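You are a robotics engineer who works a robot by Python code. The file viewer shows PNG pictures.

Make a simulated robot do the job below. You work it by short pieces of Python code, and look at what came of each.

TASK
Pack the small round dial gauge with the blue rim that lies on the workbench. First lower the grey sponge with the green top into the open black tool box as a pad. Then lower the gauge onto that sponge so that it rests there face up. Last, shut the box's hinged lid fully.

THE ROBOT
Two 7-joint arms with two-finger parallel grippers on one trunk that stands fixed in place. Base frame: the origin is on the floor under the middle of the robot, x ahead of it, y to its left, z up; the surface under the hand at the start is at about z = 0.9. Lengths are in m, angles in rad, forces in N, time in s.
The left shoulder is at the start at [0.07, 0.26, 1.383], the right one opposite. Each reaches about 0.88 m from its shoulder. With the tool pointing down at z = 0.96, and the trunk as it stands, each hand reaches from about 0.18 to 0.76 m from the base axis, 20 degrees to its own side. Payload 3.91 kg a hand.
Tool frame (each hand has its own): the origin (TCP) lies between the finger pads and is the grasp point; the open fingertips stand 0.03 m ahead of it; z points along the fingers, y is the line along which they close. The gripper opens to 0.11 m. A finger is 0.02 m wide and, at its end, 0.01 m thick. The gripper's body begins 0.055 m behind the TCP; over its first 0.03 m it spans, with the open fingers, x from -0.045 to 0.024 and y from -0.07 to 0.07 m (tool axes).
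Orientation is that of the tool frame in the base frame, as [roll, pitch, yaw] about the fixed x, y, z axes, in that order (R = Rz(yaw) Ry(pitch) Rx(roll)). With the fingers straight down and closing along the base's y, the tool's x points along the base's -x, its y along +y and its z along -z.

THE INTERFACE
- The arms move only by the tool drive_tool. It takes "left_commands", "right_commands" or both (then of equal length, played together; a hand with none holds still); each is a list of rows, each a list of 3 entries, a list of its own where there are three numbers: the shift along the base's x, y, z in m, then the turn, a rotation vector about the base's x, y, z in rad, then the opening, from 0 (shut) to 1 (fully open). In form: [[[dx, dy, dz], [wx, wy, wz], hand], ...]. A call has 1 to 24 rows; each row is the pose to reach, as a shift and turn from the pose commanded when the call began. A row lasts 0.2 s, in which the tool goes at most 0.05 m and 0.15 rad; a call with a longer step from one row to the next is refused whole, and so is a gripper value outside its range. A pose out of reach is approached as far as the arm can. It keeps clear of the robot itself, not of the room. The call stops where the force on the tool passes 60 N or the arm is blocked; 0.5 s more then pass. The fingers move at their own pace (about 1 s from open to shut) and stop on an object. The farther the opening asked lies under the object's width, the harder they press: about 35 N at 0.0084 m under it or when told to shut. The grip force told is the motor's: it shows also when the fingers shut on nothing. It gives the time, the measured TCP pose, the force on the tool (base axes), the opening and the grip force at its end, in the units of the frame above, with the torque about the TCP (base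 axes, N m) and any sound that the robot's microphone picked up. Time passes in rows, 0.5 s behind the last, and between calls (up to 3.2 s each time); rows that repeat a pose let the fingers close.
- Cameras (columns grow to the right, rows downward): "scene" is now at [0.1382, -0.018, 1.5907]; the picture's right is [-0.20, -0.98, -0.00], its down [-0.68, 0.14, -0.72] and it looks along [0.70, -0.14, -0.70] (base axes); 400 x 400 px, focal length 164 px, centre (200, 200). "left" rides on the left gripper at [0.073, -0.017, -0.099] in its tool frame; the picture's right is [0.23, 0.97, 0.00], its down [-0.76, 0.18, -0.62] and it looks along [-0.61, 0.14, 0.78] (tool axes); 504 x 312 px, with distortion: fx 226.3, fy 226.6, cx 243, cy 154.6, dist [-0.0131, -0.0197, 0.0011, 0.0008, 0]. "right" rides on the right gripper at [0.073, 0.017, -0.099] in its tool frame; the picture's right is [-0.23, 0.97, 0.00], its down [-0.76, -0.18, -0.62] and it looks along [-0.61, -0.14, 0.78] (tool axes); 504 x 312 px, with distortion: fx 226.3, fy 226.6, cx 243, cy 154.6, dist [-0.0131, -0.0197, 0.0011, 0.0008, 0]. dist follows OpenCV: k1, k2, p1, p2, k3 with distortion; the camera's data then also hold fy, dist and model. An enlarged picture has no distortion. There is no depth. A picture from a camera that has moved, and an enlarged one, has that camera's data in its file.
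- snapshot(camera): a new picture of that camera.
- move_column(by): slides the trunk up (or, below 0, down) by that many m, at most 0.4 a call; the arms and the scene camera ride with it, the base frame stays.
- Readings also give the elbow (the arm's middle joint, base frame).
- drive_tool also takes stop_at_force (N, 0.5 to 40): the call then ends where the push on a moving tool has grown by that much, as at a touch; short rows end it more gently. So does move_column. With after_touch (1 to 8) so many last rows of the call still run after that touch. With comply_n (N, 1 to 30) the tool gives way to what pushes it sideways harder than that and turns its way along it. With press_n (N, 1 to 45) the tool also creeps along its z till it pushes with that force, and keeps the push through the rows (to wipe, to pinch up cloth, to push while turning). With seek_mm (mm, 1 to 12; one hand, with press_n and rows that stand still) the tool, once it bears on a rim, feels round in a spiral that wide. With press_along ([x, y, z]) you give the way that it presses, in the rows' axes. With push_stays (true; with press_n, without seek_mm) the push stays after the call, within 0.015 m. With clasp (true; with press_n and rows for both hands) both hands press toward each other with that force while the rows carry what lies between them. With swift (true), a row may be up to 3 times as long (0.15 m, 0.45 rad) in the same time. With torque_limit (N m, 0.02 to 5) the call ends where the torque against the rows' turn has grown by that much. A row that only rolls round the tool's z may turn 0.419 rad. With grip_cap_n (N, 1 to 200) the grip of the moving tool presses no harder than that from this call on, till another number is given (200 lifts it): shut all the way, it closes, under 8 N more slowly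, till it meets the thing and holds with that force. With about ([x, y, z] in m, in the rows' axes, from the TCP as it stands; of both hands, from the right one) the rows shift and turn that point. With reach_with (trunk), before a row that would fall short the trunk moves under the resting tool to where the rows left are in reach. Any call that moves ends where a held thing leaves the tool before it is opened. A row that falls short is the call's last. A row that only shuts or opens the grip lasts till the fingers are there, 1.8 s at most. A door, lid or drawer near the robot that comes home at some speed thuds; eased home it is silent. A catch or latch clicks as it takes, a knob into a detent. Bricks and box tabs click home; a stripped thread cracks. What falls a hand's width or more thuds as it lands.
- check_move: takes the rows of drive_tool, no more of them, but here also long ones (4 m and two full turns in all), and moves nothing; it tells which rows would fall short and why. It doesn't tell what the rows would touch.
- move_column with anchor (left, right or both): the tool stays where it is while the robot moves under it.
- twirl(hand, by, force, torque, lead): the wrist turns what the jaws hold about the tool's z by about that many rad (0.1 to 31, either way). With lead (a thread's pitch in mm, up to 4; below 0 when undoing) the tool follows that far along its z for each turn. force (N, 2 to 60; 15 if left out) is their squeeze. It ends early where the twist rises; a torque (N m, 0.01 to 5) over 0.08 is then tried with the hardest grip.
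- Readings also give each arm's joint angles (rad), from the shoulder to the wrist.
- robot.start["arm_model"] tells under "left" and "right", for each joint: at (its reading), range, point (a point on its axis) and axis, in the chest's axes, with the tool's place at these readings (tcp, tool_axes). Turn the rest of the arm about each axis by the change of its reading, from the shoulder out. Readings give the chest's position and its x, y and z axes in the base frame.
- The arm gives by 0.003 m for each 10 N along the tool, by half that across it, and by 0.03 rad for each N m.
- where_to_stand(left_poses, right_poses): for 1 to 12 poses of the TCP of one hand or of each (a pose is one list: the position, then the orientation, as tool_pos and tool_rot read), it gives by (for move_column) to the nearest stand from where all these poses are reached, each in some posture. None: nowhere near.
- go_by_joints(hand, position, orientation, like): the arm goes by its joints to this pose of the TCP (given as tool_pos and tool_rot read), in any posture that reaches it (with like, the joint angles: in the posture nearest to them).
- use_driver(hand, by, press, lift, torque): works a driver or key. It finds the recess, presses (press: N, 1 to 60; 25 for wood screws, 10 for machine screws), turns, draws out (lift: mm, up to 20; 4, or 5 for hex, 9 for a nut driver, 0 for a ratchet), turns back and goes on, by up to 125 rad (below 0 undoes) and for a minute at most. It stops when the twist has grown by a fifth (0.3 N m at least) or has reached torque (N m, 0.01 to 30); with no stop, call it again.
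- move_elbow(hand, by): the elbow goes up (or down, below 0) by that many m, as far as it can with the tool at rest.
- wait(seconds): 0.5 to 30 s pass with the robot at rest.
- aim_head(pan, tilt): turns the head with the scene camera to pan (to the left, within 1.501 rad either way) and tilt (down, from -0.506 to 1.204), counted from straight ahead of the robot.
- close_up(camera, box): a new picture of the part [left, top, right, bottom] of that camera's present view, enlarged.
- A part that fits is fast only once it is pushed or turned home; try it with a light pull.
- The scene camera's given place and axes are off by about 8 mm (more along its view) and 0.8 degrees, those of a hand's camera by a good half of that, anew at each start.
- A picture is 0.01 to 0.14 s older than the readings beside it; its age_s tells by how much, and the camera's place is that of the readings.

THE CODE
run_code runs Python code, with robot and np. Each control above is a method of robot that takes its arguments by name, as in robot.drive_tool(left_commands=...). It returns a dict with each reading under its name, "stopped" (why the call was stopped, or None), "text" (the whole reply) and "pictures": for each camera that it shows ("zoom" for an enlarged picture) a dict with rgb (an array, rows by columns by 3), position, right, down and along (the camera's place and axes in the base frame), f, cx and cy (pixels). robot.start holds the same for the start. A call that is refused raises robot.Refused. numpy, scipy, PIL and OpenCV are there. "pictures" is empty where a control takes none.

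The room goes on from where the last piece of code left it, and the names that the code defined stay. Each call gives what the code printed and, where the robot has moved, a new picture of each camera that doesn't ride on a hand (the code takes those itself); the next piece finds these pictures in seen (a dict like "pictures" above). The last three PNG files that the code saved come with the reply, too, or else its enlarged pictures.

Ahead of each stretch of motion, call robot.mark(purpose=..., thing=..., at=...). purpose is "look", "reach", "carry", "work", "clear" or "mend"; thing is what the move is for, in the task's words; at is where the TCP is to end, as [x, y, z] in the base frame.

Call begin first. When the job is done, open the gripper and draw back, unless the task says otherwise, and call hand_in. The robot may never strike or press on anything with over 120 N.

Request:
begin()

```text
The code runs in /workdir/runs/start0.
clock: 0.0
left_tool_pos: [0.3839, 0.0602, 1.3851]
left_tool_rot: [-3.141, 0.0, 3.141]
left_force: [-0.4, 0.7, -0.7]
left_ft_torque: [0.02, -0.01, -0.02]
left_grip_width: 0.1099
left_grasp_force: 0.1
left_joint angles: [2.473, 0.201, -1.778, 1.991, -1.145, 0.792, -2.84]
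left_elbow: [0.3097, 0.3068, 1.6754]
right_tool_pos: [0.5021, -0.3327, 1.3869]
right_tool_rot: [3.141, -0.001, -3.141]
right_force: [-0.3, 0.8, 0.2]
right_ft_torque: [0.01, 0.02, 0.04]
right_grip_width: 0.1097
right_grasp_force: 0.1
right_joint angles: [-0.635, 2.56, 0.888, 1.674, -1.436, 0.728, 2.443]
right_elbow: [0.2835, -0.4446, 1.6388]
trunk travel left (down, up): [-0.893, 0.047]
chest position: [-0.0007, -0.0004, 1.3828]
chest axes: [[1.0, 0.0, -0.0002], [0.0, 1.0, 0.0001], [0.0002, -0.0001, 1.0]]
head pan, tilt: [-0.199, 0.771]
at 0 s; pictures: scene
```

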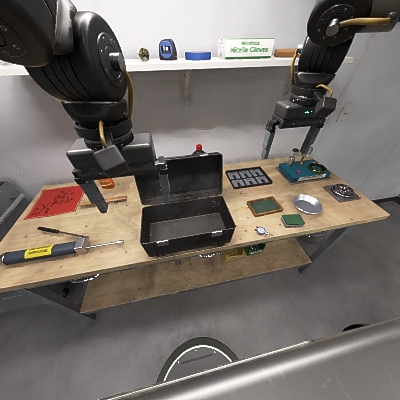

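```python
print(robot.start.keys())
for k,v in robot.start.items():
    if k not in('pictures',): print(k, v)
p=robot.start['pictures']['scene']
print({k:v for k,v in p.items() if k!='rgb'})
from PIL import Image
r=robot.close_up(camera='scene',box=[125,135,255,265])
print(r['text']); z1=r['pictures']['zoom']; print({k:v for k,v in z1.items() if k!='rgb'}, z1['rgb'].shape)
r=robot.close_up(camera='scene',box=[240,180,320,260]); z2=r['pictures']['zoom']
print({k:v for k,v in z2.items() if k!='rgb'}, z2['rgb'].shape)
```

```text
dict_keys(['stopped', 'text', 'clock', 'left_tool_pos', 'left_tool_rot', 'left_force', 'left_ft_torque', 'left_grip_width', 'left_grasp_force', 'left_joint angles', 'left_elbow', 'right_tool_pos', 'right_tool_rot', 'right_force', 'right_ft_torque', 'right_grip_width', 'right_grasp_force', 'right_joint angles', 'right_elbow', 'trunk travel left (down, up)', 'chest position', 'chest axes', 'head pan, tilt', 'pictures', 'arm_model'])
stopped None
text clock: 0.0
left_tool_pos: [0.3839, 0.0602, 1.3851]
left_tool_rot: [-3.141, 0.0, 3.141]
left_force: [-0.4, 0.7, -0.7]
left_ft_torque: [0.02, -0.01, -0.02]
left_grip_width: 0.1099
left_grasp_force: 0.1
left_joint angles: [2.473, 0.201, -1.778, 1.991, -1.145, 0.792, -2.84]
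left_elbow: [0.3097, 0.3068, 1.6754]
right_tool_pos: [0.5021, -0.3327, 1.3869]
right_tool_rot: [3.141, -0.001, -3.141]
right_force: [-0.3, 0.8, 0.2]
right_ft_torque: [0.01, 0.02, 0.04]
right_grip_width: 0.1097
right_grasp_force: 0.1
right_joint angles: [-0.635, 2.56, 0.888, 1.674, -1.436, 0.728, 2.443]
right_elbow: [0.2835, -0.4446, 1.6388]
trunk travel left (down, up): [-0.893, 0.047]
chest position: [-0.0007, -0.0004, 1.3828]
chest axes: [[1.0, 0.0, -0.0002], [0.0, 1.0, 0.0001], [0.0002, -0.0001, 1.0]]
head pan, tilt: [-0.199, 0.771]
clock 0.0
left_tool_pos [0.3839, 0.0602, 1.3851]
left_tool_rot [-3.141, 0.0, 3.141]
left_force [-0.4, 0.7, -0.7]
left_ft_torque [0.02, -0.01, -0.02]
left_grip_width 0.1099
left_grasp_force 0.1
left_joint angles [2.473, 0.201, -1.778, 1.991, -1.145, 0.792, -2.84]
left_elbow [0.3097, 0.3068, 1.6754]
right_tool_pos [0.5021, -0.3327, 1.3869]
right_tool_rot [3.141, -0.001, -3.141]
right_force [-0.3, 0.8, 0.2]
right_ft_torque [0.01, 0.02, 0.04]
right_grip_width 0.1097
right_grasp_force 0.1
right_joint angles [-0.635, 2.56, 0.888, 1.674, -1.436, 0.728, 2.443]
right_elbow [0.2835, -0.4446, 1.6388]
trunk travel left (down, up) [-0.893, 0.047]
chest position [-0.0007, -0.0004, 1.3828]
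chest axes [[1.0, 0.0, -0.0002], [0.0, 1.0, 0.0001], [0.0002, -0.0001, 1.0]]
head pan, tilt [-0.199, 0.771]
arm_model {'left': {'at': [2.47243, 0.20141, -1.77867, 1.99107, -1.14406, 0.7922, -2.83913], 'range': [[-1.15192, 2.96706], [-0.40143, 2.56563], [-2.56563, 2.56563], [0.03491, 2.51327], [-1.46608, 1.46608], [-2.00713, 2.00713], [-3.00197, 3.00197]], 'point': [[0.0697, 0.1879, 0.0001], [0.0697, 0.2603, 0.0001], [0.1387, 0.283, 0.0873], [0.3085, 0.3063, 0.2917], [0.3317, 0.0778, 0.2464], [0.3844, 0.0614, 0.192], [0.3844, 0.0613, 0.137]], 'axis': [[0.0, -1.0, 0.0001], [-0.7844, 0.0001, 0.6202], [-0.6077, -0.2002, -0.7685], [0.7419, 0.2021, -0.6393], [-0.6704, 0.2084, -0.7121], [0.2973, 0.9548, -0.0004], [-0.0001, 0.0005, 1.0]], 'slides': [False, False, False, False, False, False, False], 'tcp': [0.3845, 0.0613, 0.002], 'tool_axes': [[-1.0, -0.0006, -0.0001], [-0.0006, 1.0, -0.0005], [0.0001, -0.0005, -1.0]]}, 'right': {'at': [-0.636, 2.56005, 0.88907, 1.67377, -1.43623, 0.72833, 2.44364], 'range': [[-1.15192, 2.96706], [-0.40143, 2.56563], [-2.56563, 2.56563], [0.03491, 2.51327], [-1.46608, 1.46608], [-2.00713, 2.00713], [-3.00197, 3.00197]], 'point': [[0.0697, -0.1876, 0.0001], [0.0697, -0.26, 0.0001], [0.1261, -0.3223, 0.0764], [0.2811, -0.4477, 0.2536], [0.4625, -0.2997, 0.251], [0.502, -0.3329, 0.1932], [0.502, -0.3329, 0.1382]], 'axis': [[0.0, -1.0, 0.0001], [-0.8046, 0.0001, 0.5938], [0.4962, -0.5493, 0.6724], [-0.4192, 0.5266, 0.7395], [0.5717, -0.4797, 0.6656], [0.6427, 0.7661, 0.0001], [0.0001, 0.0, -1.0]], 'slides': [False, False, False, False, False, False, False], 'tcp': [0.502, -0.3329, 0.0032], 'tool_axes': [[-1.0, 0.0001, -0.0001], [0.0001, 1.0, 0.0], [0.0001, 0.0, -1.0]]}}
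{'position': array([ 0.1382, -0.018 ,  1.5907]), 'right': array([-1.983e-01, -9.801e-01, -1.000e-04]), 'down': array([-0.6829,  0.1382, -0.7173]), 'along': array([ 0.703 , -0.1422, -0.6968]), 'f': 164.0, 'cx': 200.0, 'cy': 200.0, 'age_s': 0.041}
3.08 times; it has an f, cx and cy of its own
{'position': array([ 0.1382, -0.018 ,  1.5907]), 'right': array([-1.983e-01, -9.801e-01, -1.000e-04]), 'down': array([-0.6829,  0.1382, -0.7173]), 'along': array([ 0.703 , -0.1422, -0.6968]), 'f': 504.7, 'cx': 230.8, 'cy': 200.0, 'age_s': 0.041} (400, 400, 3)
{'position': array([ 0.1382, -0.018 ,  1.5907]), 'right': array([-1.983e-01, -9.801e-01, -1.000e-04]), 'down': array([-0.6829,  0.1382, -0.7173]), 'along': array([ 0.703 , -0.1422, -0.6968]), 'f': 820.2, 'cx': -200.0, 'cy': 100.0, 'age_s': 0.041} (400, 400, 3)
at 0 s; pictures: 002_zoom.png, 003_zoom.png
```

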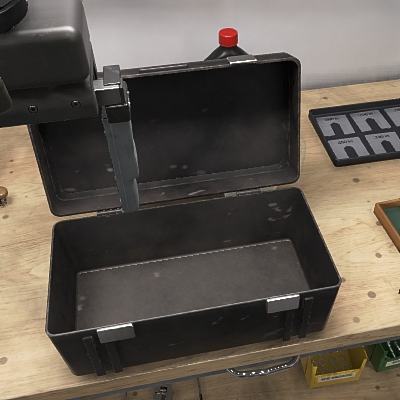

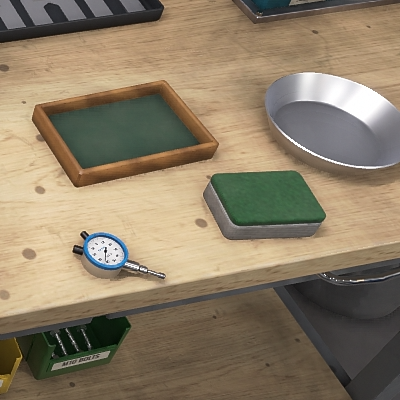

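```python
import cv2
from scipy.spatial.transform import Rotation as Rot
def meta(p): return {k:v for k,v in p.items() if k!='rgb'}
def save(p,name,s=2):
    im=Image.fromarray(p['rgb'] if isinstance(p,dict) else p); im=im.resize((int(im.width*s),int(im.height*s)),Image.LANCZOS); im.save(name)
def ray(p,u,v):
    if 'dist' in p:
        K=np.array([[p['f'],0,p['cx']],[0,p.get('fy',p['f']),p['cy']],[0,0,1]])
        xy=cv2.undistortPoints(np.array([[[u,v]]],float),K,np.array(p['dist'],float))[0,0]
    else: xy=((u-p['cx'])/p['f'],(v-p['cy'])/p['f'])
    d=xy[0]*np.array(p['right'])+xy[1]*np.array(p['down'])+np.array(p['along'])
    return np.array(p['position']),d/np.linalg.norm(d)
def onz(p,u,v,z):
    o,d=ray(p,u,v); return o+d*(z-o[2])/d[2]
def tri(*obs):
    A=np.zeros((3,3));b=np.zeros(3);rs=[]
    for p,u,v in obs:
        o,d=ray(p,u,v);M=np.eye(3)-np.outer(d,d);A+=M;b+=M@o;rs.append((o,M))
    x=np.linalg.solve(A,b); return x,[float(np.linalg.norm(M@(x-o))) for o,M in rs]
def proj(p,X):
    d=np.array(X)-p['position']; x,y,z=d@p['right'],d@p['down'],d@p['along']
    if 'dist' in p:
        K=np.array([[p['f'],0,p['cx']],[0,p.get('fy',p['f']),p['cy']],[0,0,1]])
        return cv2.projectPoints(np.array([[x,y,z]]),np.zeros(3),np.zeros(3),K,np.array(p['dist'],float))[0].ravel()
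    return np.array([p['cx']+p['f']*x/z,p['cy']+p['f']*y/z])
np.set_printoptions(precision=4,suppress=True)
R0=robot.snapshot(camera='right')['pictures']['right']; L0=robot.snapshot(camera='left')['pictures']['left']
S0=robot.snapshot(camera='scene')['pictures']['scene']
print(meta(R0));print(meta(L0))
save(R0,'R0.png');save(L0,'L0.png');save(S0,'S0.png',2.5)
```

```text
{'position': array([ 0.4298, -0.3145,  1.4843]), 'right': array([ 0.2276,  0.9737, -0.0012]), 'down': array([ 0.7617, -0.1773,  0.6231]), 'along': array([ 0.6065, -0.1427, -0.7821]), 'f': 226.3, 'cx': 243.0, 'cy': 154.6, 'fy': 226.6, 'dist': array([-0.0131, -0.0197,  0.0011,  0.0008,  0.    ]), 'model': 'radial', 'age_s': 0.034}
{'position': array([0.3118, 0.0431, 1.4845]), 'right': array([-0.2288,  0.9735,  0.0001]), 'down': array([0.7613, 0.1789, 0.6233]), 'along': array([ 0.6067,  0.1427, -0.782 ]), 'f': 226.3, 'cx': 243.0, 'cy': 154.6, 'fy': 226.6, 'dist': array([-0.0131, -0.0197,  0.0011,  0.0008,  0.    ]), 'model': 'radial', 'age_s': 0.016}
at 0 s; pictures: R0.png, L0.png, S0.png
```

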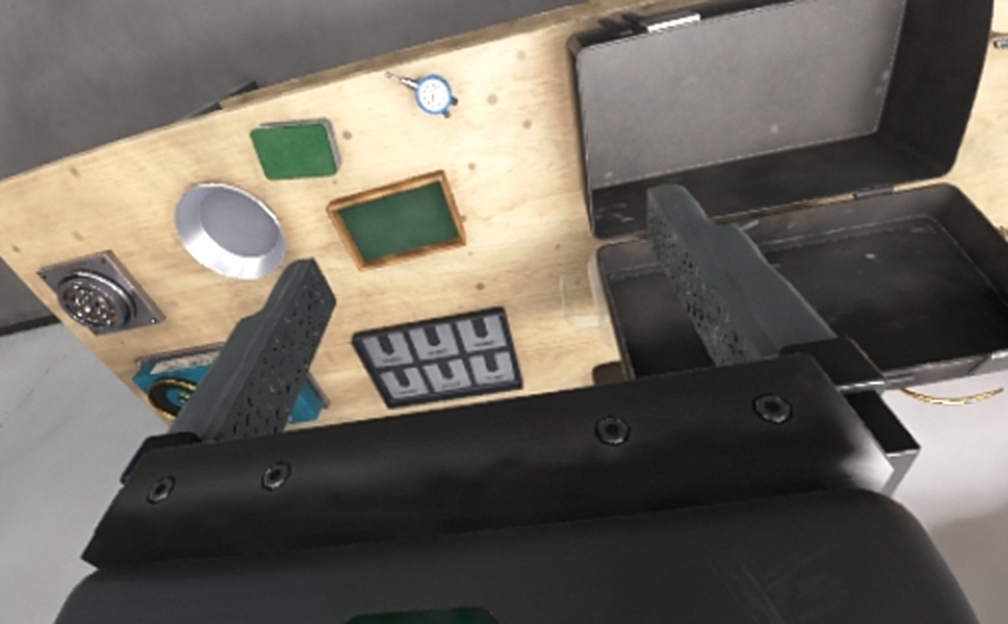

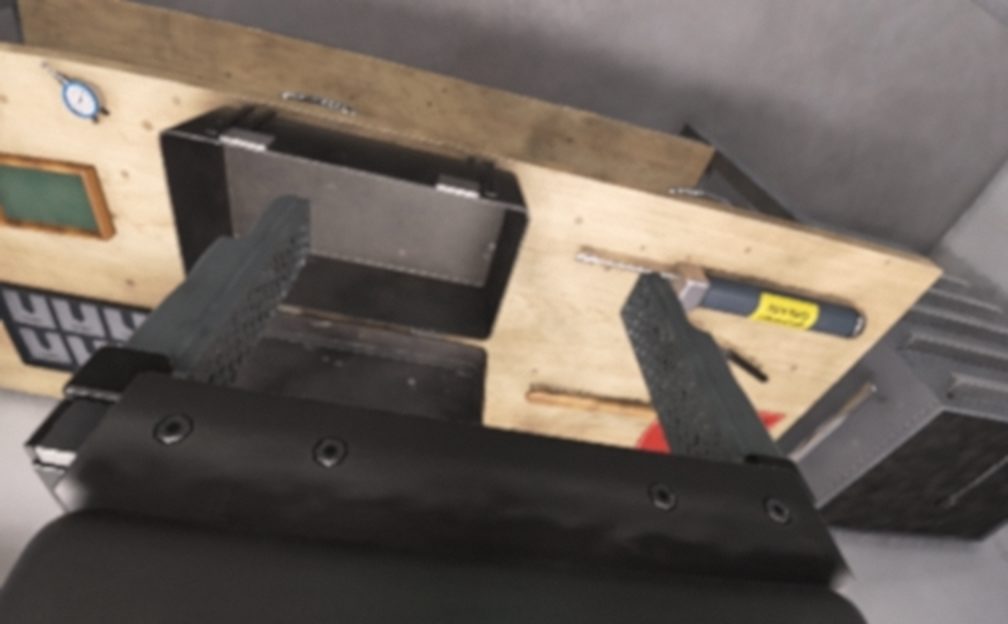

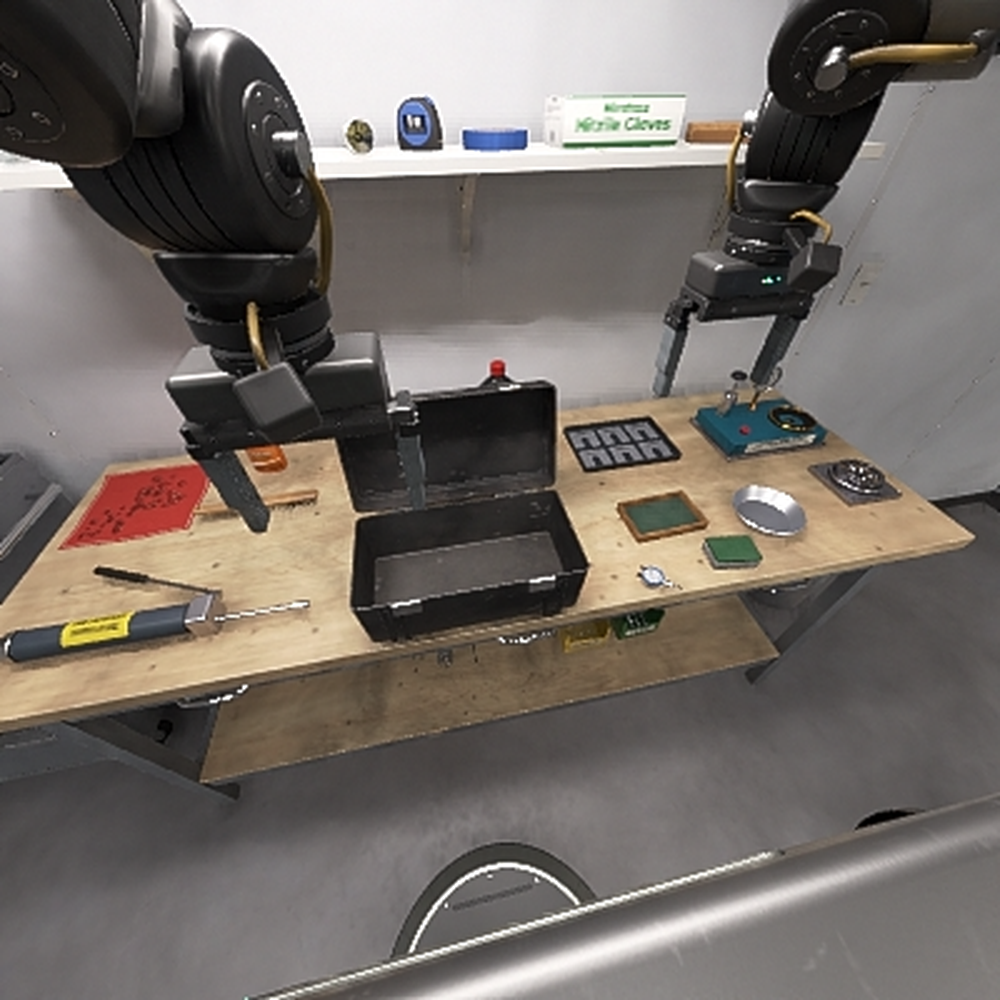

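```python
def cu(cam,box,name=None,s=2):
    z=robot.close_up(camera=cam,box=list(box))['pictures']['zoom']
    if name: save(z,name,s)
    return z
Ra=cu('right',[110,20,245,104],'Ra.png'); print(meta(Ra),Ra['rgb'].shape)
Sa=cu('scene',[248,196,312,260],'Sa.png',2.5)
Rb=cu('right',[270,0,504,145],'Rb.png')
```

```text
{'position': array([ 0.4298, -0.3145,  1.4843]), 'right': array([ 0.2276,  0.9737, -0.0012]), 'down': array([ 0.7617, -0.1773,  0.6231]), 'along': array([ 0.6065, -0.1427, -0.7821]), 'f': 812.2, 'cx': 492.7, 'cy': 494.0, 'age_s': 0.034} (313, 504, 3)
at 0 s; pictures: Ra.png, Sa.png, Rb.png
```

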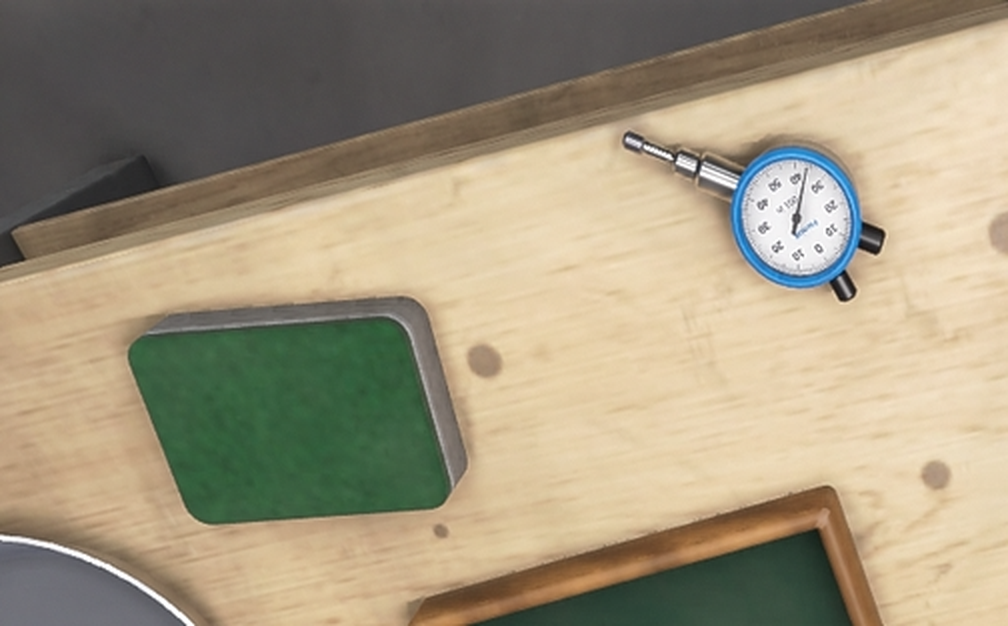

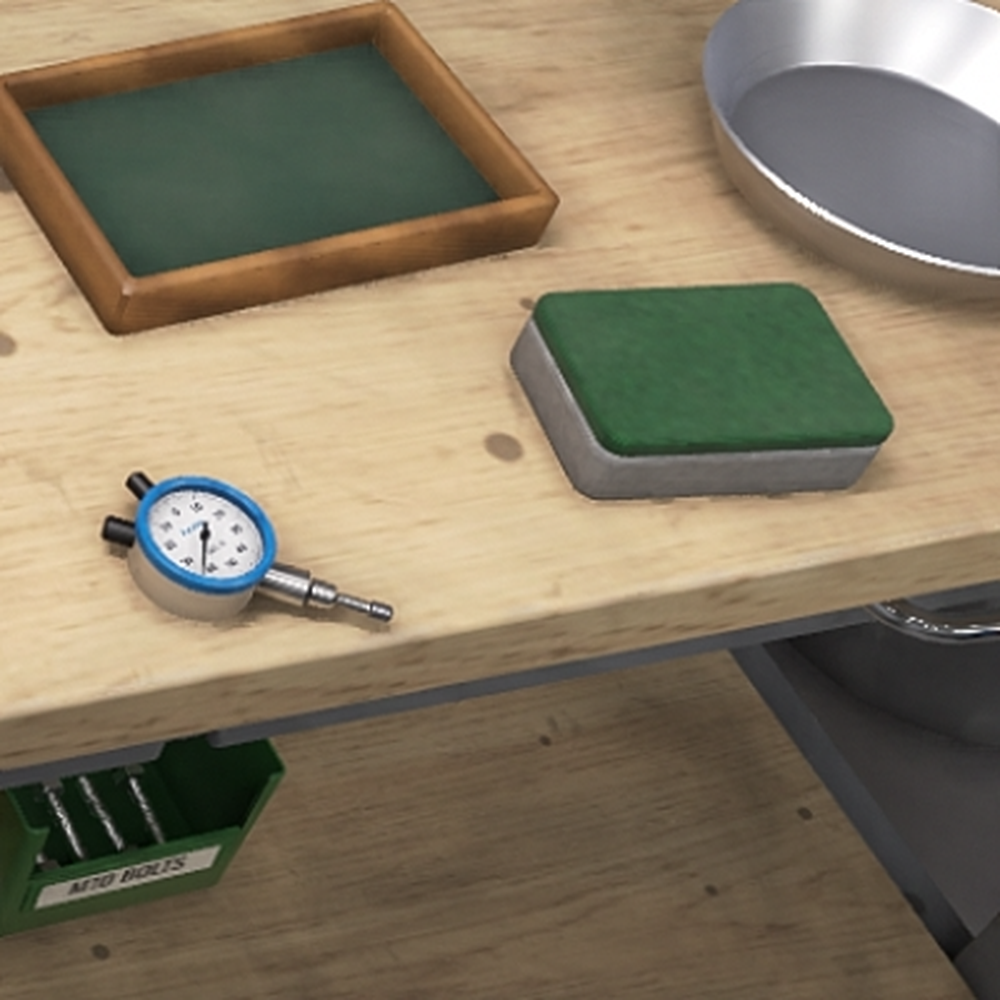

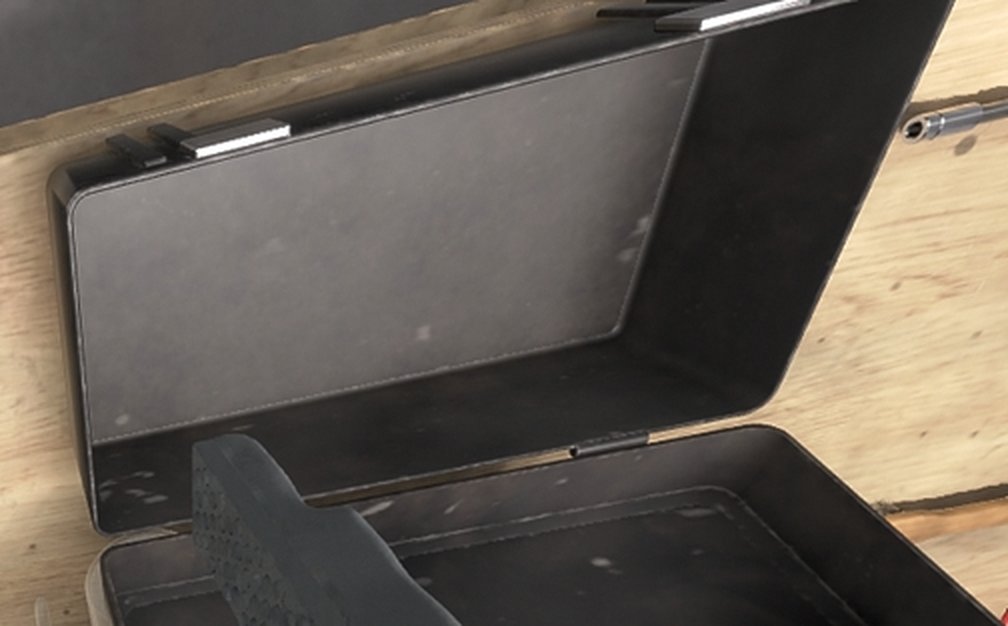

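```python
Sb=cu('scene',[125,138,245,258],'Sb.png',2.5)
Lb=cu('left',[60,40,290,182],'Lb.png')
Rc=cu('right',[344,120,504,219],'Rc.png')
```

```text
at 0 s; pictures: Sb.png, Lb.png, Rc.png
```

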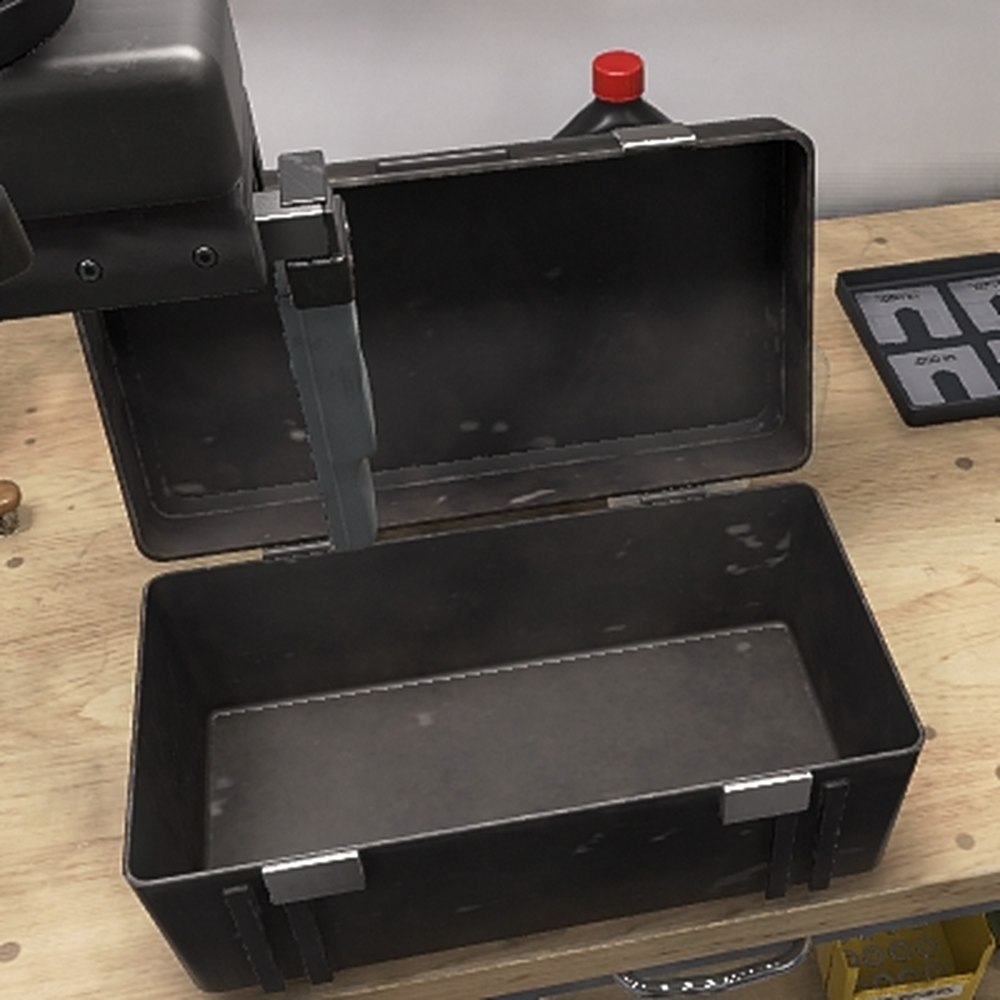

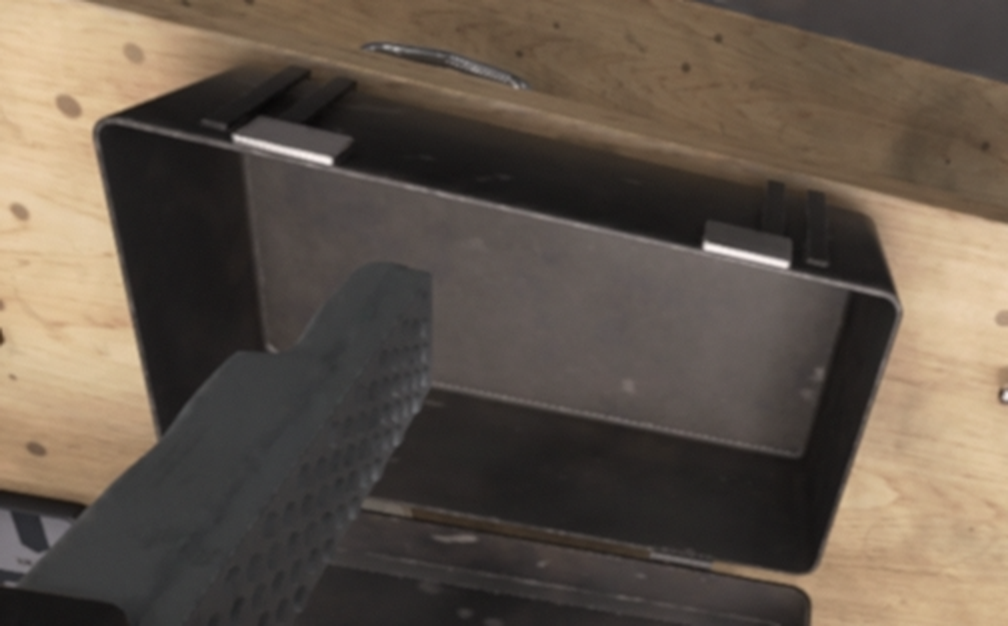

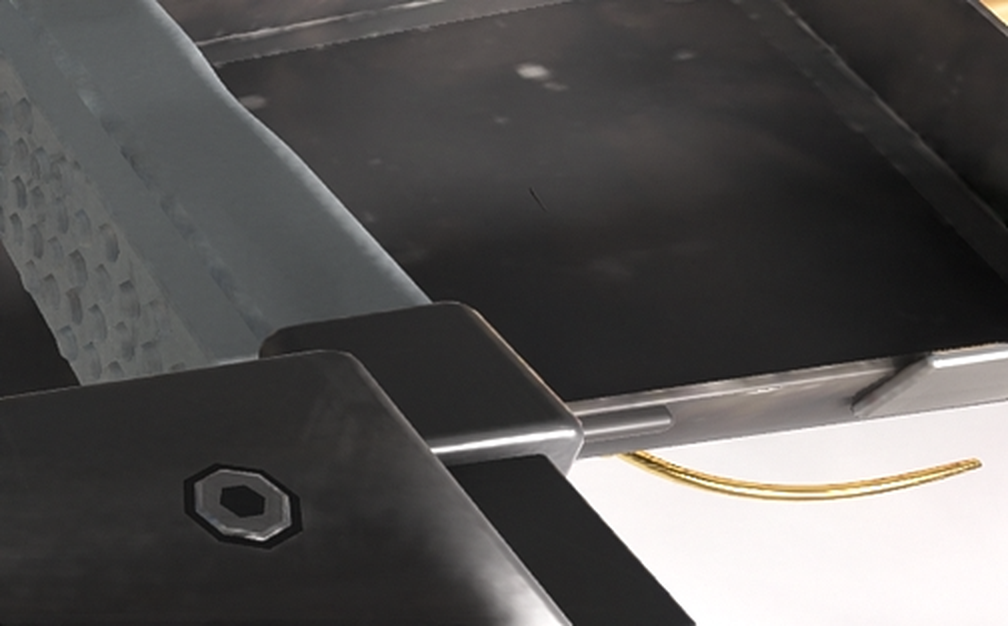

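```python
def O(p,u,v,s): return (p,u/s,v/s)
def T(name,*obs):
    x,e=tri(*obs); print(name,x,np.round(e,4)); return x
a=lambda u,v:O(Ra,u,v,2); s=lambda u,v:O(Sa,u,v,2.5)
T('knot',a(484,360),s(503,447))
T('knot2',a(440,531),s(527,303))
T('gauge hub',a(796,218),s(205,535))
T('gauge tip',a(625,139),s(392,613))
T('tray corner',a(826,500),s(127,282))
T('sp fl',a(400,322),s(612,445))
T('sp fr',a(132,342),s(888,435))
T('sp br',a(195,520),s(805,287))
T('sp bl',a(445,503),s(540,297))
b=lambda u,v:O(Rb,u,v,2); sb=lambda u,v:O(Sb,u,v,2.5); l=lambda u,v:O(Lb,u,v,2)
T('box FR',b(72,195),sb(920,745),l(100,122))
T('box FL',sb(130,880),l(897,298))
T('box BL',b(768,408),sb(150,580),l(815,570))
T('box BR',b(100,532),sb(815,487))
T('floor BL',b(620,333),sb(212,713),l(800,456))
T('floor spot',b(423,332),sb(424,718),l(628,385))
T('floor spot2',b(123,420),sb(743,647))
T('latchR l',b(290,130),sb(724,790),l(333,161))
T('latchR r',b(196,153),sb(811,776),l(235,137))
T('lid BL',b(775,428),sb(148,556),l(806,592))
T('lid spot',b(602,563),sb(297,435))
for u,v in[(130,880),(920,745),(150,580),(815,487)]: print(onz(Sb,u/2.5,v/2.5,1.02))
```

```text
knot [ 0.565  -0.5257  0.9098] [0.0009 0.0009]
knot2 [ 0.6182 -0.5659  0.9122] [0.0006 0.0006]
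gauge hub [ 0.5429 -0.4044  0.925 ] [0.0008 0.0008]
gauge tip [ 0.5097 -0.4518  0.9169] [0.0014 0.0014]
tray corner [ 0.6295 -0.4168  0.9429] [0.0016 0.0016]
sp fl [ 0.5401 -0.5364  0.9404] [0.0015 0.0015]
sp fr [ 0.5262 -0.6244  0.9401] [0.0015 0.0015]
sp br [ 0.5844 -0.634   0.9435] [0.0015 0.0015]
sp bl [ 0.5991 -0.5473  0.9417] [0.0011 0.0011]
box FR [ 0.5204 -0.2478  1.0202] [0.0028 0.0013 0.0037]
box FL [0.5351 0.1478 0.9976] [0.0009 0.0009]
box BL [0.7248 0.1452 1.0151] [0.0004 0.0024 0.0021]
box BR [ 0.712  -0.2512  1.0255] [0.0009 0.0009]
floor BL [0.7128 0.1324 0.9035] [0.0014 0.0027 0.0039]
floor spot [0.6837 0.0014 0.8996] [0.0025 0.0012 0.0037]
floor spot2 [ 0.6958 -0.2097  0.9038] [0.0002 0.0002]
latchR l [ 0.5153 -0.1428  1.0196] [0.0013 0.0021 0.003 ]
latchR r [ 0.5145 -0.1874  1.0196] [0.0012 0.0022 0.0027]
lid BL [0.7318 0.1422 1.0282] [0.0005 0.0024 0.0029]
lid spot [0.7918 0.0519 1.0505] [0.0002 0.0002]
[0.5198 0.1424 1.02  ]
[ 0.5199 -0.2491  1.02  ]
[0.717  0.1421 1.02  ]
[ 0.7165 -0.2538  1.02  ]
at 0 s; pictures: none, as the robot has not moved
```

```python
RD=np.array([[-1,0,0],[0,1,0],[0,0,-1.]])
def Rz(t): return Rot.from_euler('z',t,degrees=True).as_matrix()
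def Ry(t): return Rot.from_euler('y',t,degrees=True).as_matrix()
def Rx(t): return Rot.from_euler('x',t,degrees=True).as_matrix()
def down(t): return Rz(t)@RD
def rpy(R): return Rot.from_matrix(R).as_euler('xyz').tolist()
def meas(r,h): return np.array(r[h+'_tool_pos']),Rot.from_euler('xyz',r[h+'_tool_rot']).as_matrix()
cmd={h:[*meas(robot.start,h),1.0] for h in('left','right')}
def rows_from(h,poses):
    p0,R0_,_=cmd[h]
    return [[(np.array(p)-p0).tolist(),Rot.from_matrix(R@R0_.T).as_rotvec().tolist(),float(g)] for p,R,g in poses]
def ease(n):
    t=np.arange(1,n+1)/n; return 0.35*t+0.65*(3*t**2-2*t**3)
def slerp(Ra_,Rb_,t): return Rot.from_rotvec(t*Rot.from_matrix(Rb_@Ra_.T).as_rotvec()).as_matrix()@Ra_
def line(a,b,n):
    return [(np.array(a[0])+(np.array(b[0])-a[0])*t,slerp(a[1],b[1],t),a[2]+(b[2]-a[2])*t) for t in ease(n)]
def show(r,h='right'):
    print('stopped:',r['stopped'])
    print('\n'.join(l for l in r['text'].split('\n') if not l.startswith(('left_' if h=='right' else 'right_','chest axes','head'))))
def go(h,poses,**kw):
    global last
    r=robot.drive_tool(**{h+'_commands':rows_from(h,poses)},**kw); last=r
    if r['stopped'] is None and not any(k in kw for k in('comply_n','press_n')): cmd[h]=[np.array(poses[-1][0],float),poses[-1][1],poses[-1][2]]
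    else: cmd[h]=[*meas(r,h),poses[-1][2]]
    show(r,h); return r
def chk(h,poses): print(robot.check_move(**{h+'_commands':rows_from(h,poses)})['text'])
chk('right',[([0.562,-0.585,1.04],down(81),.85),([0.562,-0.585,0.935],down(81),.85),([0.562,-0.55,1.09],down(81),.5),([0.62,-0.07,1.09],down(90),.5),([0.62,-0.07,0.94],down(90),.5),([0.62,-0.07,1.09],down(90),.5),([0.543,-0.404,1.06],down(55),.7),([0.543,-0.404,0.935],down(55),.7)])
Sc=cu('scene',[160,138,230,175],'Sc.png',2.5)
for nm,u,v in[('lid top right rim',808,135),('top right back',778,118),('lid bot right',808,465)]:
    o,d=ray(Sb,u/2.5,v/2.5); print(nm,o+d*(-0.252-o[1])/d[1])
```

```text
right hand would fall short: row 1, 2, 3, 4, 5, 6, 7, 8 (row 1: joint 1, 2 at its end (1 is at the shoulder); short by 0.029 m and 0.087 rad; another posture of the arm reaches the last pose; with reach_with the robot looks for a place from which the rows are in reach)
lid top right rim [ 0.7886 -0.252   1.2183]
top right back [ 0.8429 -0.252   1.2003]
lid bot right [ 0.728  -0.252   1.0283]
at 0 s; pictures: scene, Sc.png
```

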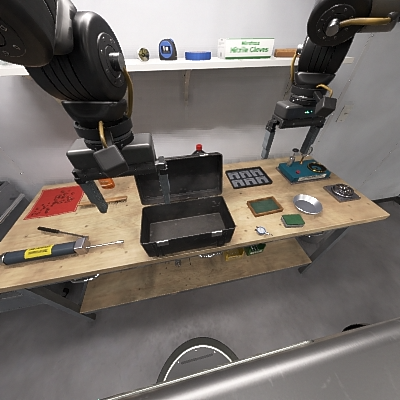

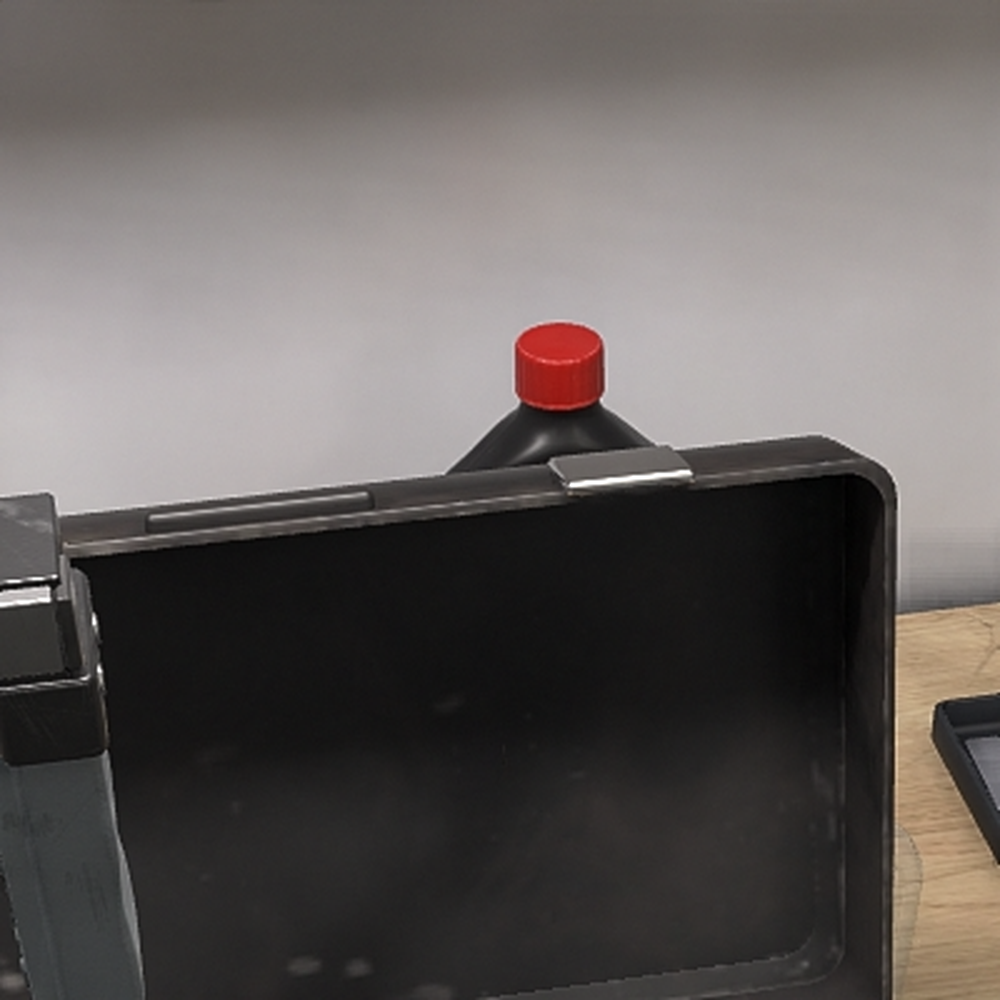

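```python
from scipy.optimize import least_squares
AM=robot.start['arm_model']
CH=np.array([0,0,1.3828])
def fk(h,q,ch=None,pts=False):
    ch=CH if ch is None else ch
    m=AM[h]; R=np.eye(3); t=np.zeros(3); P=[]
    for i in range(7):
        ax=np.array(m['axis'][i]); ax=ax/np.linalg.norm(ax); pt=np.array(m['point'][i])
        P.append(R@pt+t+ch)
        Ri=cv2.Rodrigues(ax*(q[i]-m['at'][i]))[0]
        t=t+R@(pt-Ri@pt); R=R@Ri
    p=R@np.array(m['tcp'])+t+ch; Rt=R@np.array(m['tool_axes']).T
    return (p,Rt,np.array(P)) if pts else (p,Rt)
def ik(h,p,R,q0,ch=None,w=1e-3):
    lo,hi=np.array(AM[h]['range']).T
    def f(q):
        pp,RR=fk(h,q,ch); return np.r_[pp-p,0.3*cv2.Rodrigues(RR@R.T)[0].ravel(),w*(q-q0)]
    s=least_squares(f,np.clip(q0,lo+1e-4,hi-1e-4),bounds=(lo,hi),max_nfev=60)
    return s.x,np.linalg.norm(s.fun[:6])
rng=np.random.default_rng(0)
def family(h,p,R,n=30,ch=None):
    lo,hi=np.array(AM[h]['range']).T; out=[]
    for i in range(n):
        q,e=ik(h,np.array(p),R,rng.uniform(lo,hi),ch,w=1e-4)
        if e<1e-3: out.append((np.min(np.minimum(q-lo,hi-q)),q,fk(h,q,ch,True)[2][3]))
    out.sort(key=lambda x:-x[0]); return out
for nm,p,R in[('pre',[0.562,-0.585,1.04],down(81)),('sp',[0.562,-0.585,0.935],down(81)),('box',[0.62,-0.07,0.94],down(90)),('overbox',[0.62,-0.07,1.09],down(90)),('g',[0.543,-0.404,0.935],down(55))]:
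    print(nm)
    for m,q,e in family('right',p,R,25)[:7]: print('  ',round(m,2),np.round(q,2),np.round(e,2))
```

```text
pre
   0.31 [1.61 0.32 2.09 0.92 1.15 0.35 2.  ] [ 0.42 -0.4   1.38]
   0.24 [ 1.69  0.83 -2.33  0.97 -1.04  0.43  0.39] [ 0.34 -0.52  1.39]
   0.17 [ 1.53  0.86 -1.88  0.83 -1.29  0.21  0.17] [ 0.34 -0.53  1.36]
   0.04 [1.46 0.3  1.71 0.74 1.42 0.01 2.25] [ 0.42 -0.4   1.34]
   0.04 [ 0.71  0.4   0.45  1.17 -0.04 -1.96 -1.97] [ 0.31 -0.42  1.14]
   0.04 [1.46 0.3  1.71 0.74 1.42 0.01 2.25] [ 0.42 -0.4   1.34]
   0.04 [ 0.7   0.44  0.3   1.15  0.31 -1.97 -2.21] [ 0.31 -0.43  1.14]
sp
   0.47 [ 1.34  0.72 -2.08  0.63 -1.    0.4   0.23] [ 0.36 -0.49  1.3 ]
   0.44 [ 1.33  0.72 -2.04  0.6  -1.03  0.39  0.19] [ 0.36 -0.49  1.3 ]
   0.35 [ 0.66  0.41  0.52  0.88 -0.44 -1.65 -1.63] [ 0.3  -0.43  1.13]
   0.32 [1.36 0.42 2.25 0.57 1.06 0.36 2.14] [ 0.39 -0.44  1.29]
   0.25 [1.38 0.42 2.32 0.63 1.   0.41 2.06] [ 0.4  -0.44  1.3 ]
   0.24 [ 1.23  0.63 -1.66  0.27 -1.22  0.2  -0.15] [ 0.37 -0.46  1.27]
   0.23 [ 1.23  0.63 -1.66  0.26 -1.22  0.2  -0.16] [ 0.37 -0.46  1.27]
box
   0.28 [ 1.37 -0.12 -2.04  0.64 -1.14  0.22  0.86] [ 0.43 -0.19  1.29]
   0.28 [ 1.39 -0.13 -2.1   0.68 -1.1   0.26  0.91] [ 0.43 -0.19  1.3 ]
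   0.27 [ 1.4  -0.13 -2.16  0.71 -1.06  0.3   0.96] [ 0.43 -0.19  1.3 ]
   0.24 [ 1.32 -0.13 -1.86  0.55 -1.23  0.08  0.73] [ 0.43 -0.18  1.28]
   0.22 [ 1.31 -0.13 -1.82  0.53 -1.24  0.05  0.7 ] [ 0.43 -0.18  1.28]
   0.2 [ 0.74 -0.2  -0.12  0.9  -0.64 -1.69 -0.71] [ 0.34 -0.18  1.13]
   0.19 [ 1.29 -0.13 -1.71  0.48 -1.28 -0.04  0.62] [ 0.42 -0.18  1.28]
overbox
   0.2 [ 1.68 -0.01 -1.98  1.02 -1.27  0.31  1.06] [ 0.45 -0.23  1.41]
   0.03 [ 1.59 -0.   -1.75  0.93 -1.44  0.12  0.93] [ 0.45 -0.23  1.38]
   0.01 [ 1.58 -0.   -1.72  0.92 -1.46  0.1   0.92] [ 0.45 -0.23  1.38]
   0.01 [ 1.57 -0.   -1.71  0.91 -1.46  0.09  0.92] [ 0.45 -0.23  1.38]
   0.01 [ 1.57 -0.   -1.71  0.91 -1.46  0.09  0.92] [ 0.45 -0.23  1.38]
g
   0.43 [ 1.4   0.74 -1.98  1.33 -1.04 -0.    1.22] [ 0.36 -0.49  1.32]
   0.29 [ 1.28  0.76 -1.72  1.29 -1.18 -0.11  1.13] [ 0.35 -0.5   1.29]
   0.28 [ 1.54  0.68 -2.29  1.37 -0.84  0.11  1.35] [ 0.38 -0.48  1.35]
   0.27 [ 1.49 -0.13  2.17  1.35  0.95  0.05  2.49] [ 0.45 -0.24  1.33]
   0.23 [ 1.42 -0.17  2.01  1.32  1.08 -0.03  2.58] [ 0.44 -0.22  1.31]
   0.2 [ 1.31 -0.2   1.79  1.27  1.24 -0.16  2.68] [ 0.43 -0.21  1.28]
   0.16 [ 1.27 -0.21  1.69  1.25  1.3  -0.22  2.72] [ 0.43 -0.21  1.27]
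at 0 s; pictures: none, as the robot has not moved
```

```python
q0=np.array(robot.start['right_joint angles'])
for seed in([1.6,0.85,-2.05,0.9,-1.2,0.3,0.25],[1.61,0.32,2.09,0.92,1.15,0.35,2.]):
    q1,e=ik('right',np.array([0.562,-0.585,1.05]),down(81),np.array(seed)); print(q1,e)
    for t in np.linspace(0,1,9):
        p,R,P=fk('right',q0+(q1-q0)*t,pts=True); print(round(t,2),p,R[:,2],'elbow',P[3])
# wall / shelf
for u,v in[(600,405),(150,460)]: print('bench back',onz(S0,u/2.5,v/2.5,0.9))
for u,v in[(450,168),(800,150),(30,180)]:
    o,d=ray(S0,u/2.5,v/2.5); print([o+d*(x-o[0])/d[0] for x in(0.9,1.0,1.1)])
```

```text
[ 1.6175  0.8583 -2.0651  0.9029 -1.2194  0.303   0.2481] 1.1487039824650218e-07
0.0 [ 0.502  -0.3332  1.3862] [ 0.0008 -0.0007 -1.    ] elbow [ 0.2809 -0.4477  1.6366]
0.12 [ 0.4757 -0.4979  1.4145] [ 0.1556  0.0195 -0.9876] elbow [ 0.1906 -0.5191  1.6328]
0.25 [ 0.4135 -0.6291  1.3804] [ 0.2525  0.0731 -0.9648] elbow [ 0.1151 -0.5773  1.5864]
0.38 [ 0.3601 -0.7007  1.2869] [ 0.2937  0.1684 -0.9409] elbow [ 0.0735 -0.6176  1.5104]
0.5 [ 0.3451 -0.7075  1.1685] [ 0.278   0.2882 -0.9163] elbow [ 0.0759 -0.6372  1.4262]
0.62 [ 0.3701 -0.6674  1.0658] [ 0.2034  0.3855 -0.9   ] elbow [ 0.1198 -0.6355  1.3573]
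0.75 [ 0.421  -0.6138  1.0048] [ 0.0906  0.397  -0.9133] elbow [ 0.1917 -0.6145  1.3225]
0.88 [ 0.4862 -0.5804  0.9961] [-0.0013  0.2714 -0.9625] elbow [ 0.2714 -0.5774  1.3309]
1.0 [ 0.562 -0.585  1.05 ] [ 0.  0. -1.] elbow [ 0.3381 -0.5286  1.3809]
[1.6297 0.3131 2.0835 0.9347 1.1619 0.353  1.9918] 1.0560537654682175e-07
0.0 [ 0.502  -0.3332  1.3862] [ 0.0008 -0.0007 -1.    ] elbow [ 0.2809 -0.4477  1.6366]
0.12 [ 0.5244 -0.3414  1.5835] [ 0.5657  0.4397 -0.6976] elbow [ 0.1763 -0.53    1.6277]
0.25 [ 0.4124 -0.4193  1.8052] [0.7643 0.6431 0.0469] elbow [ 0.0939 -0.5924  1.5648]
0.38 [ 0.1735 -0.5732  1.9108] [0.4021 0.5176 0.7553] elbow [ 0.0587 -0.63    1.4677]
0.5 [-0.0713 -0.7605  1.8008] [-0.2888  0.1442  0.9465] elbow [ 0.0816 -0.6392  1.3666]
0.62 [-0.162  -0.9054  1.5072] [-0.8214 -0.261   0.5071] elbow [ 0.1558 -0.6188  1.2933]
0.75 [-0.0216 -0.9354  1.1864] [-0.8521 -0.466  -0.2383] elbow [ 0.2583 -0.5699  1.2707]
0.88 [ 0.2774 -0.8194  1.0115] [-0.4501 -0.3557 -0.8191] elbow [ 0.3572 -0.4958  1.3062]
1.0 [ 0.562 -0.585  1.05 ] [-0. -0. -1.] elbow [ 0.4217 -0.4023  1.3886]
bench back [ 1.1963 -0.5559  0.9   ]
bench back [1.1729 0.7325 0.9   ]
[array([ 0.9   , -0.0981,  1.5217]), array([ 1.    , -0.1086,  1.5126]), array([ 1.1   , -0.1191,  1.5036])]
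[array([ 0.9   , -0.6706,  1.5342]), array([ 1.    , -0.7563,  1.5268]), array([ 1.1   , -0.8419,  1.5194])]
[array([0.9   , 0.4367, 1.5195]), array([1.    , 0.4964, 1.5101]), array([1.1   , 0.5561, 1.5008])]
at 0 s; pictures: none, as the robot has not moved
```

```python
robot.mark(purpose='reach',thing='grey sponge with the green top',at=[0.562,-0.585,0.94])
tgt=np.array([0.562,-0.585,1.055])
r=robot.go_by_joints(hand='right',position=tgt.tolist(),orientation=rpy(down(81)),like=[1.63,0.86,-2.07,0.91,-1.22,0.3,0.25]); show(r); last=r
cmd['right']=[tgt,down(81),1.0]
R1=robot.snapshot(camera='right')['pictures']['right']; save(R1,'R1.png'); r1=r
```

```text
stopped: None
clock: 5.5
right_tool_pos: [0.5622, -0.5853, 1.0553]
right_tool_rot: [3.141, -0.003, -1.726]
right_force: [-0.1, -0.8, 0.4]
right_ft_torque: [0.02, 0.01, -0.01]
right_grip_width: 0.1097
right_grasp_force: 0.0
right_joint angles: [1.611, 0.864, -2.019, 0.899, -1.253, 0.274, 0.229]
right_elbow: [0.3366, -0.5262, 1.381]
trunk travel left (down, up): [-0.893, 0.047]
chest position: [-0.0007, -0.0006, 1.3828]
at 6 s; pictures: scene, R1.png
```

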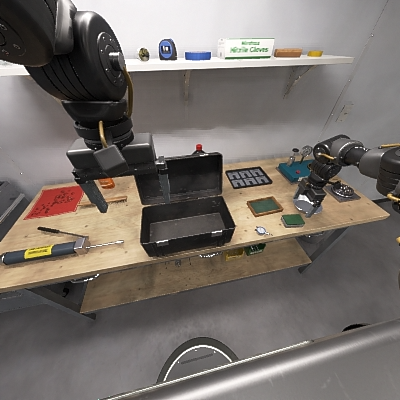

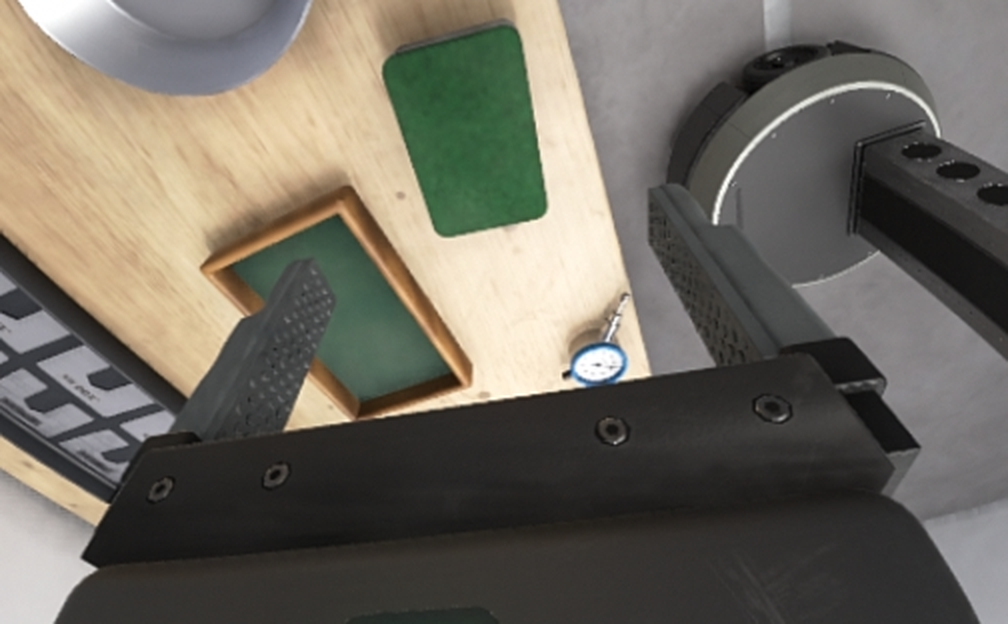

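```python
R1a=cu('right',[130,0,340,130],'R1a.png'); R1b=cu('right',[215,130,335,204],'R1b.png')
S1a=cu('scene',[275,170,335,230],'S1a.png',2.5)
```

```text
at 6 s; pictures: R1a.png, R1b.png, S1a.png
```

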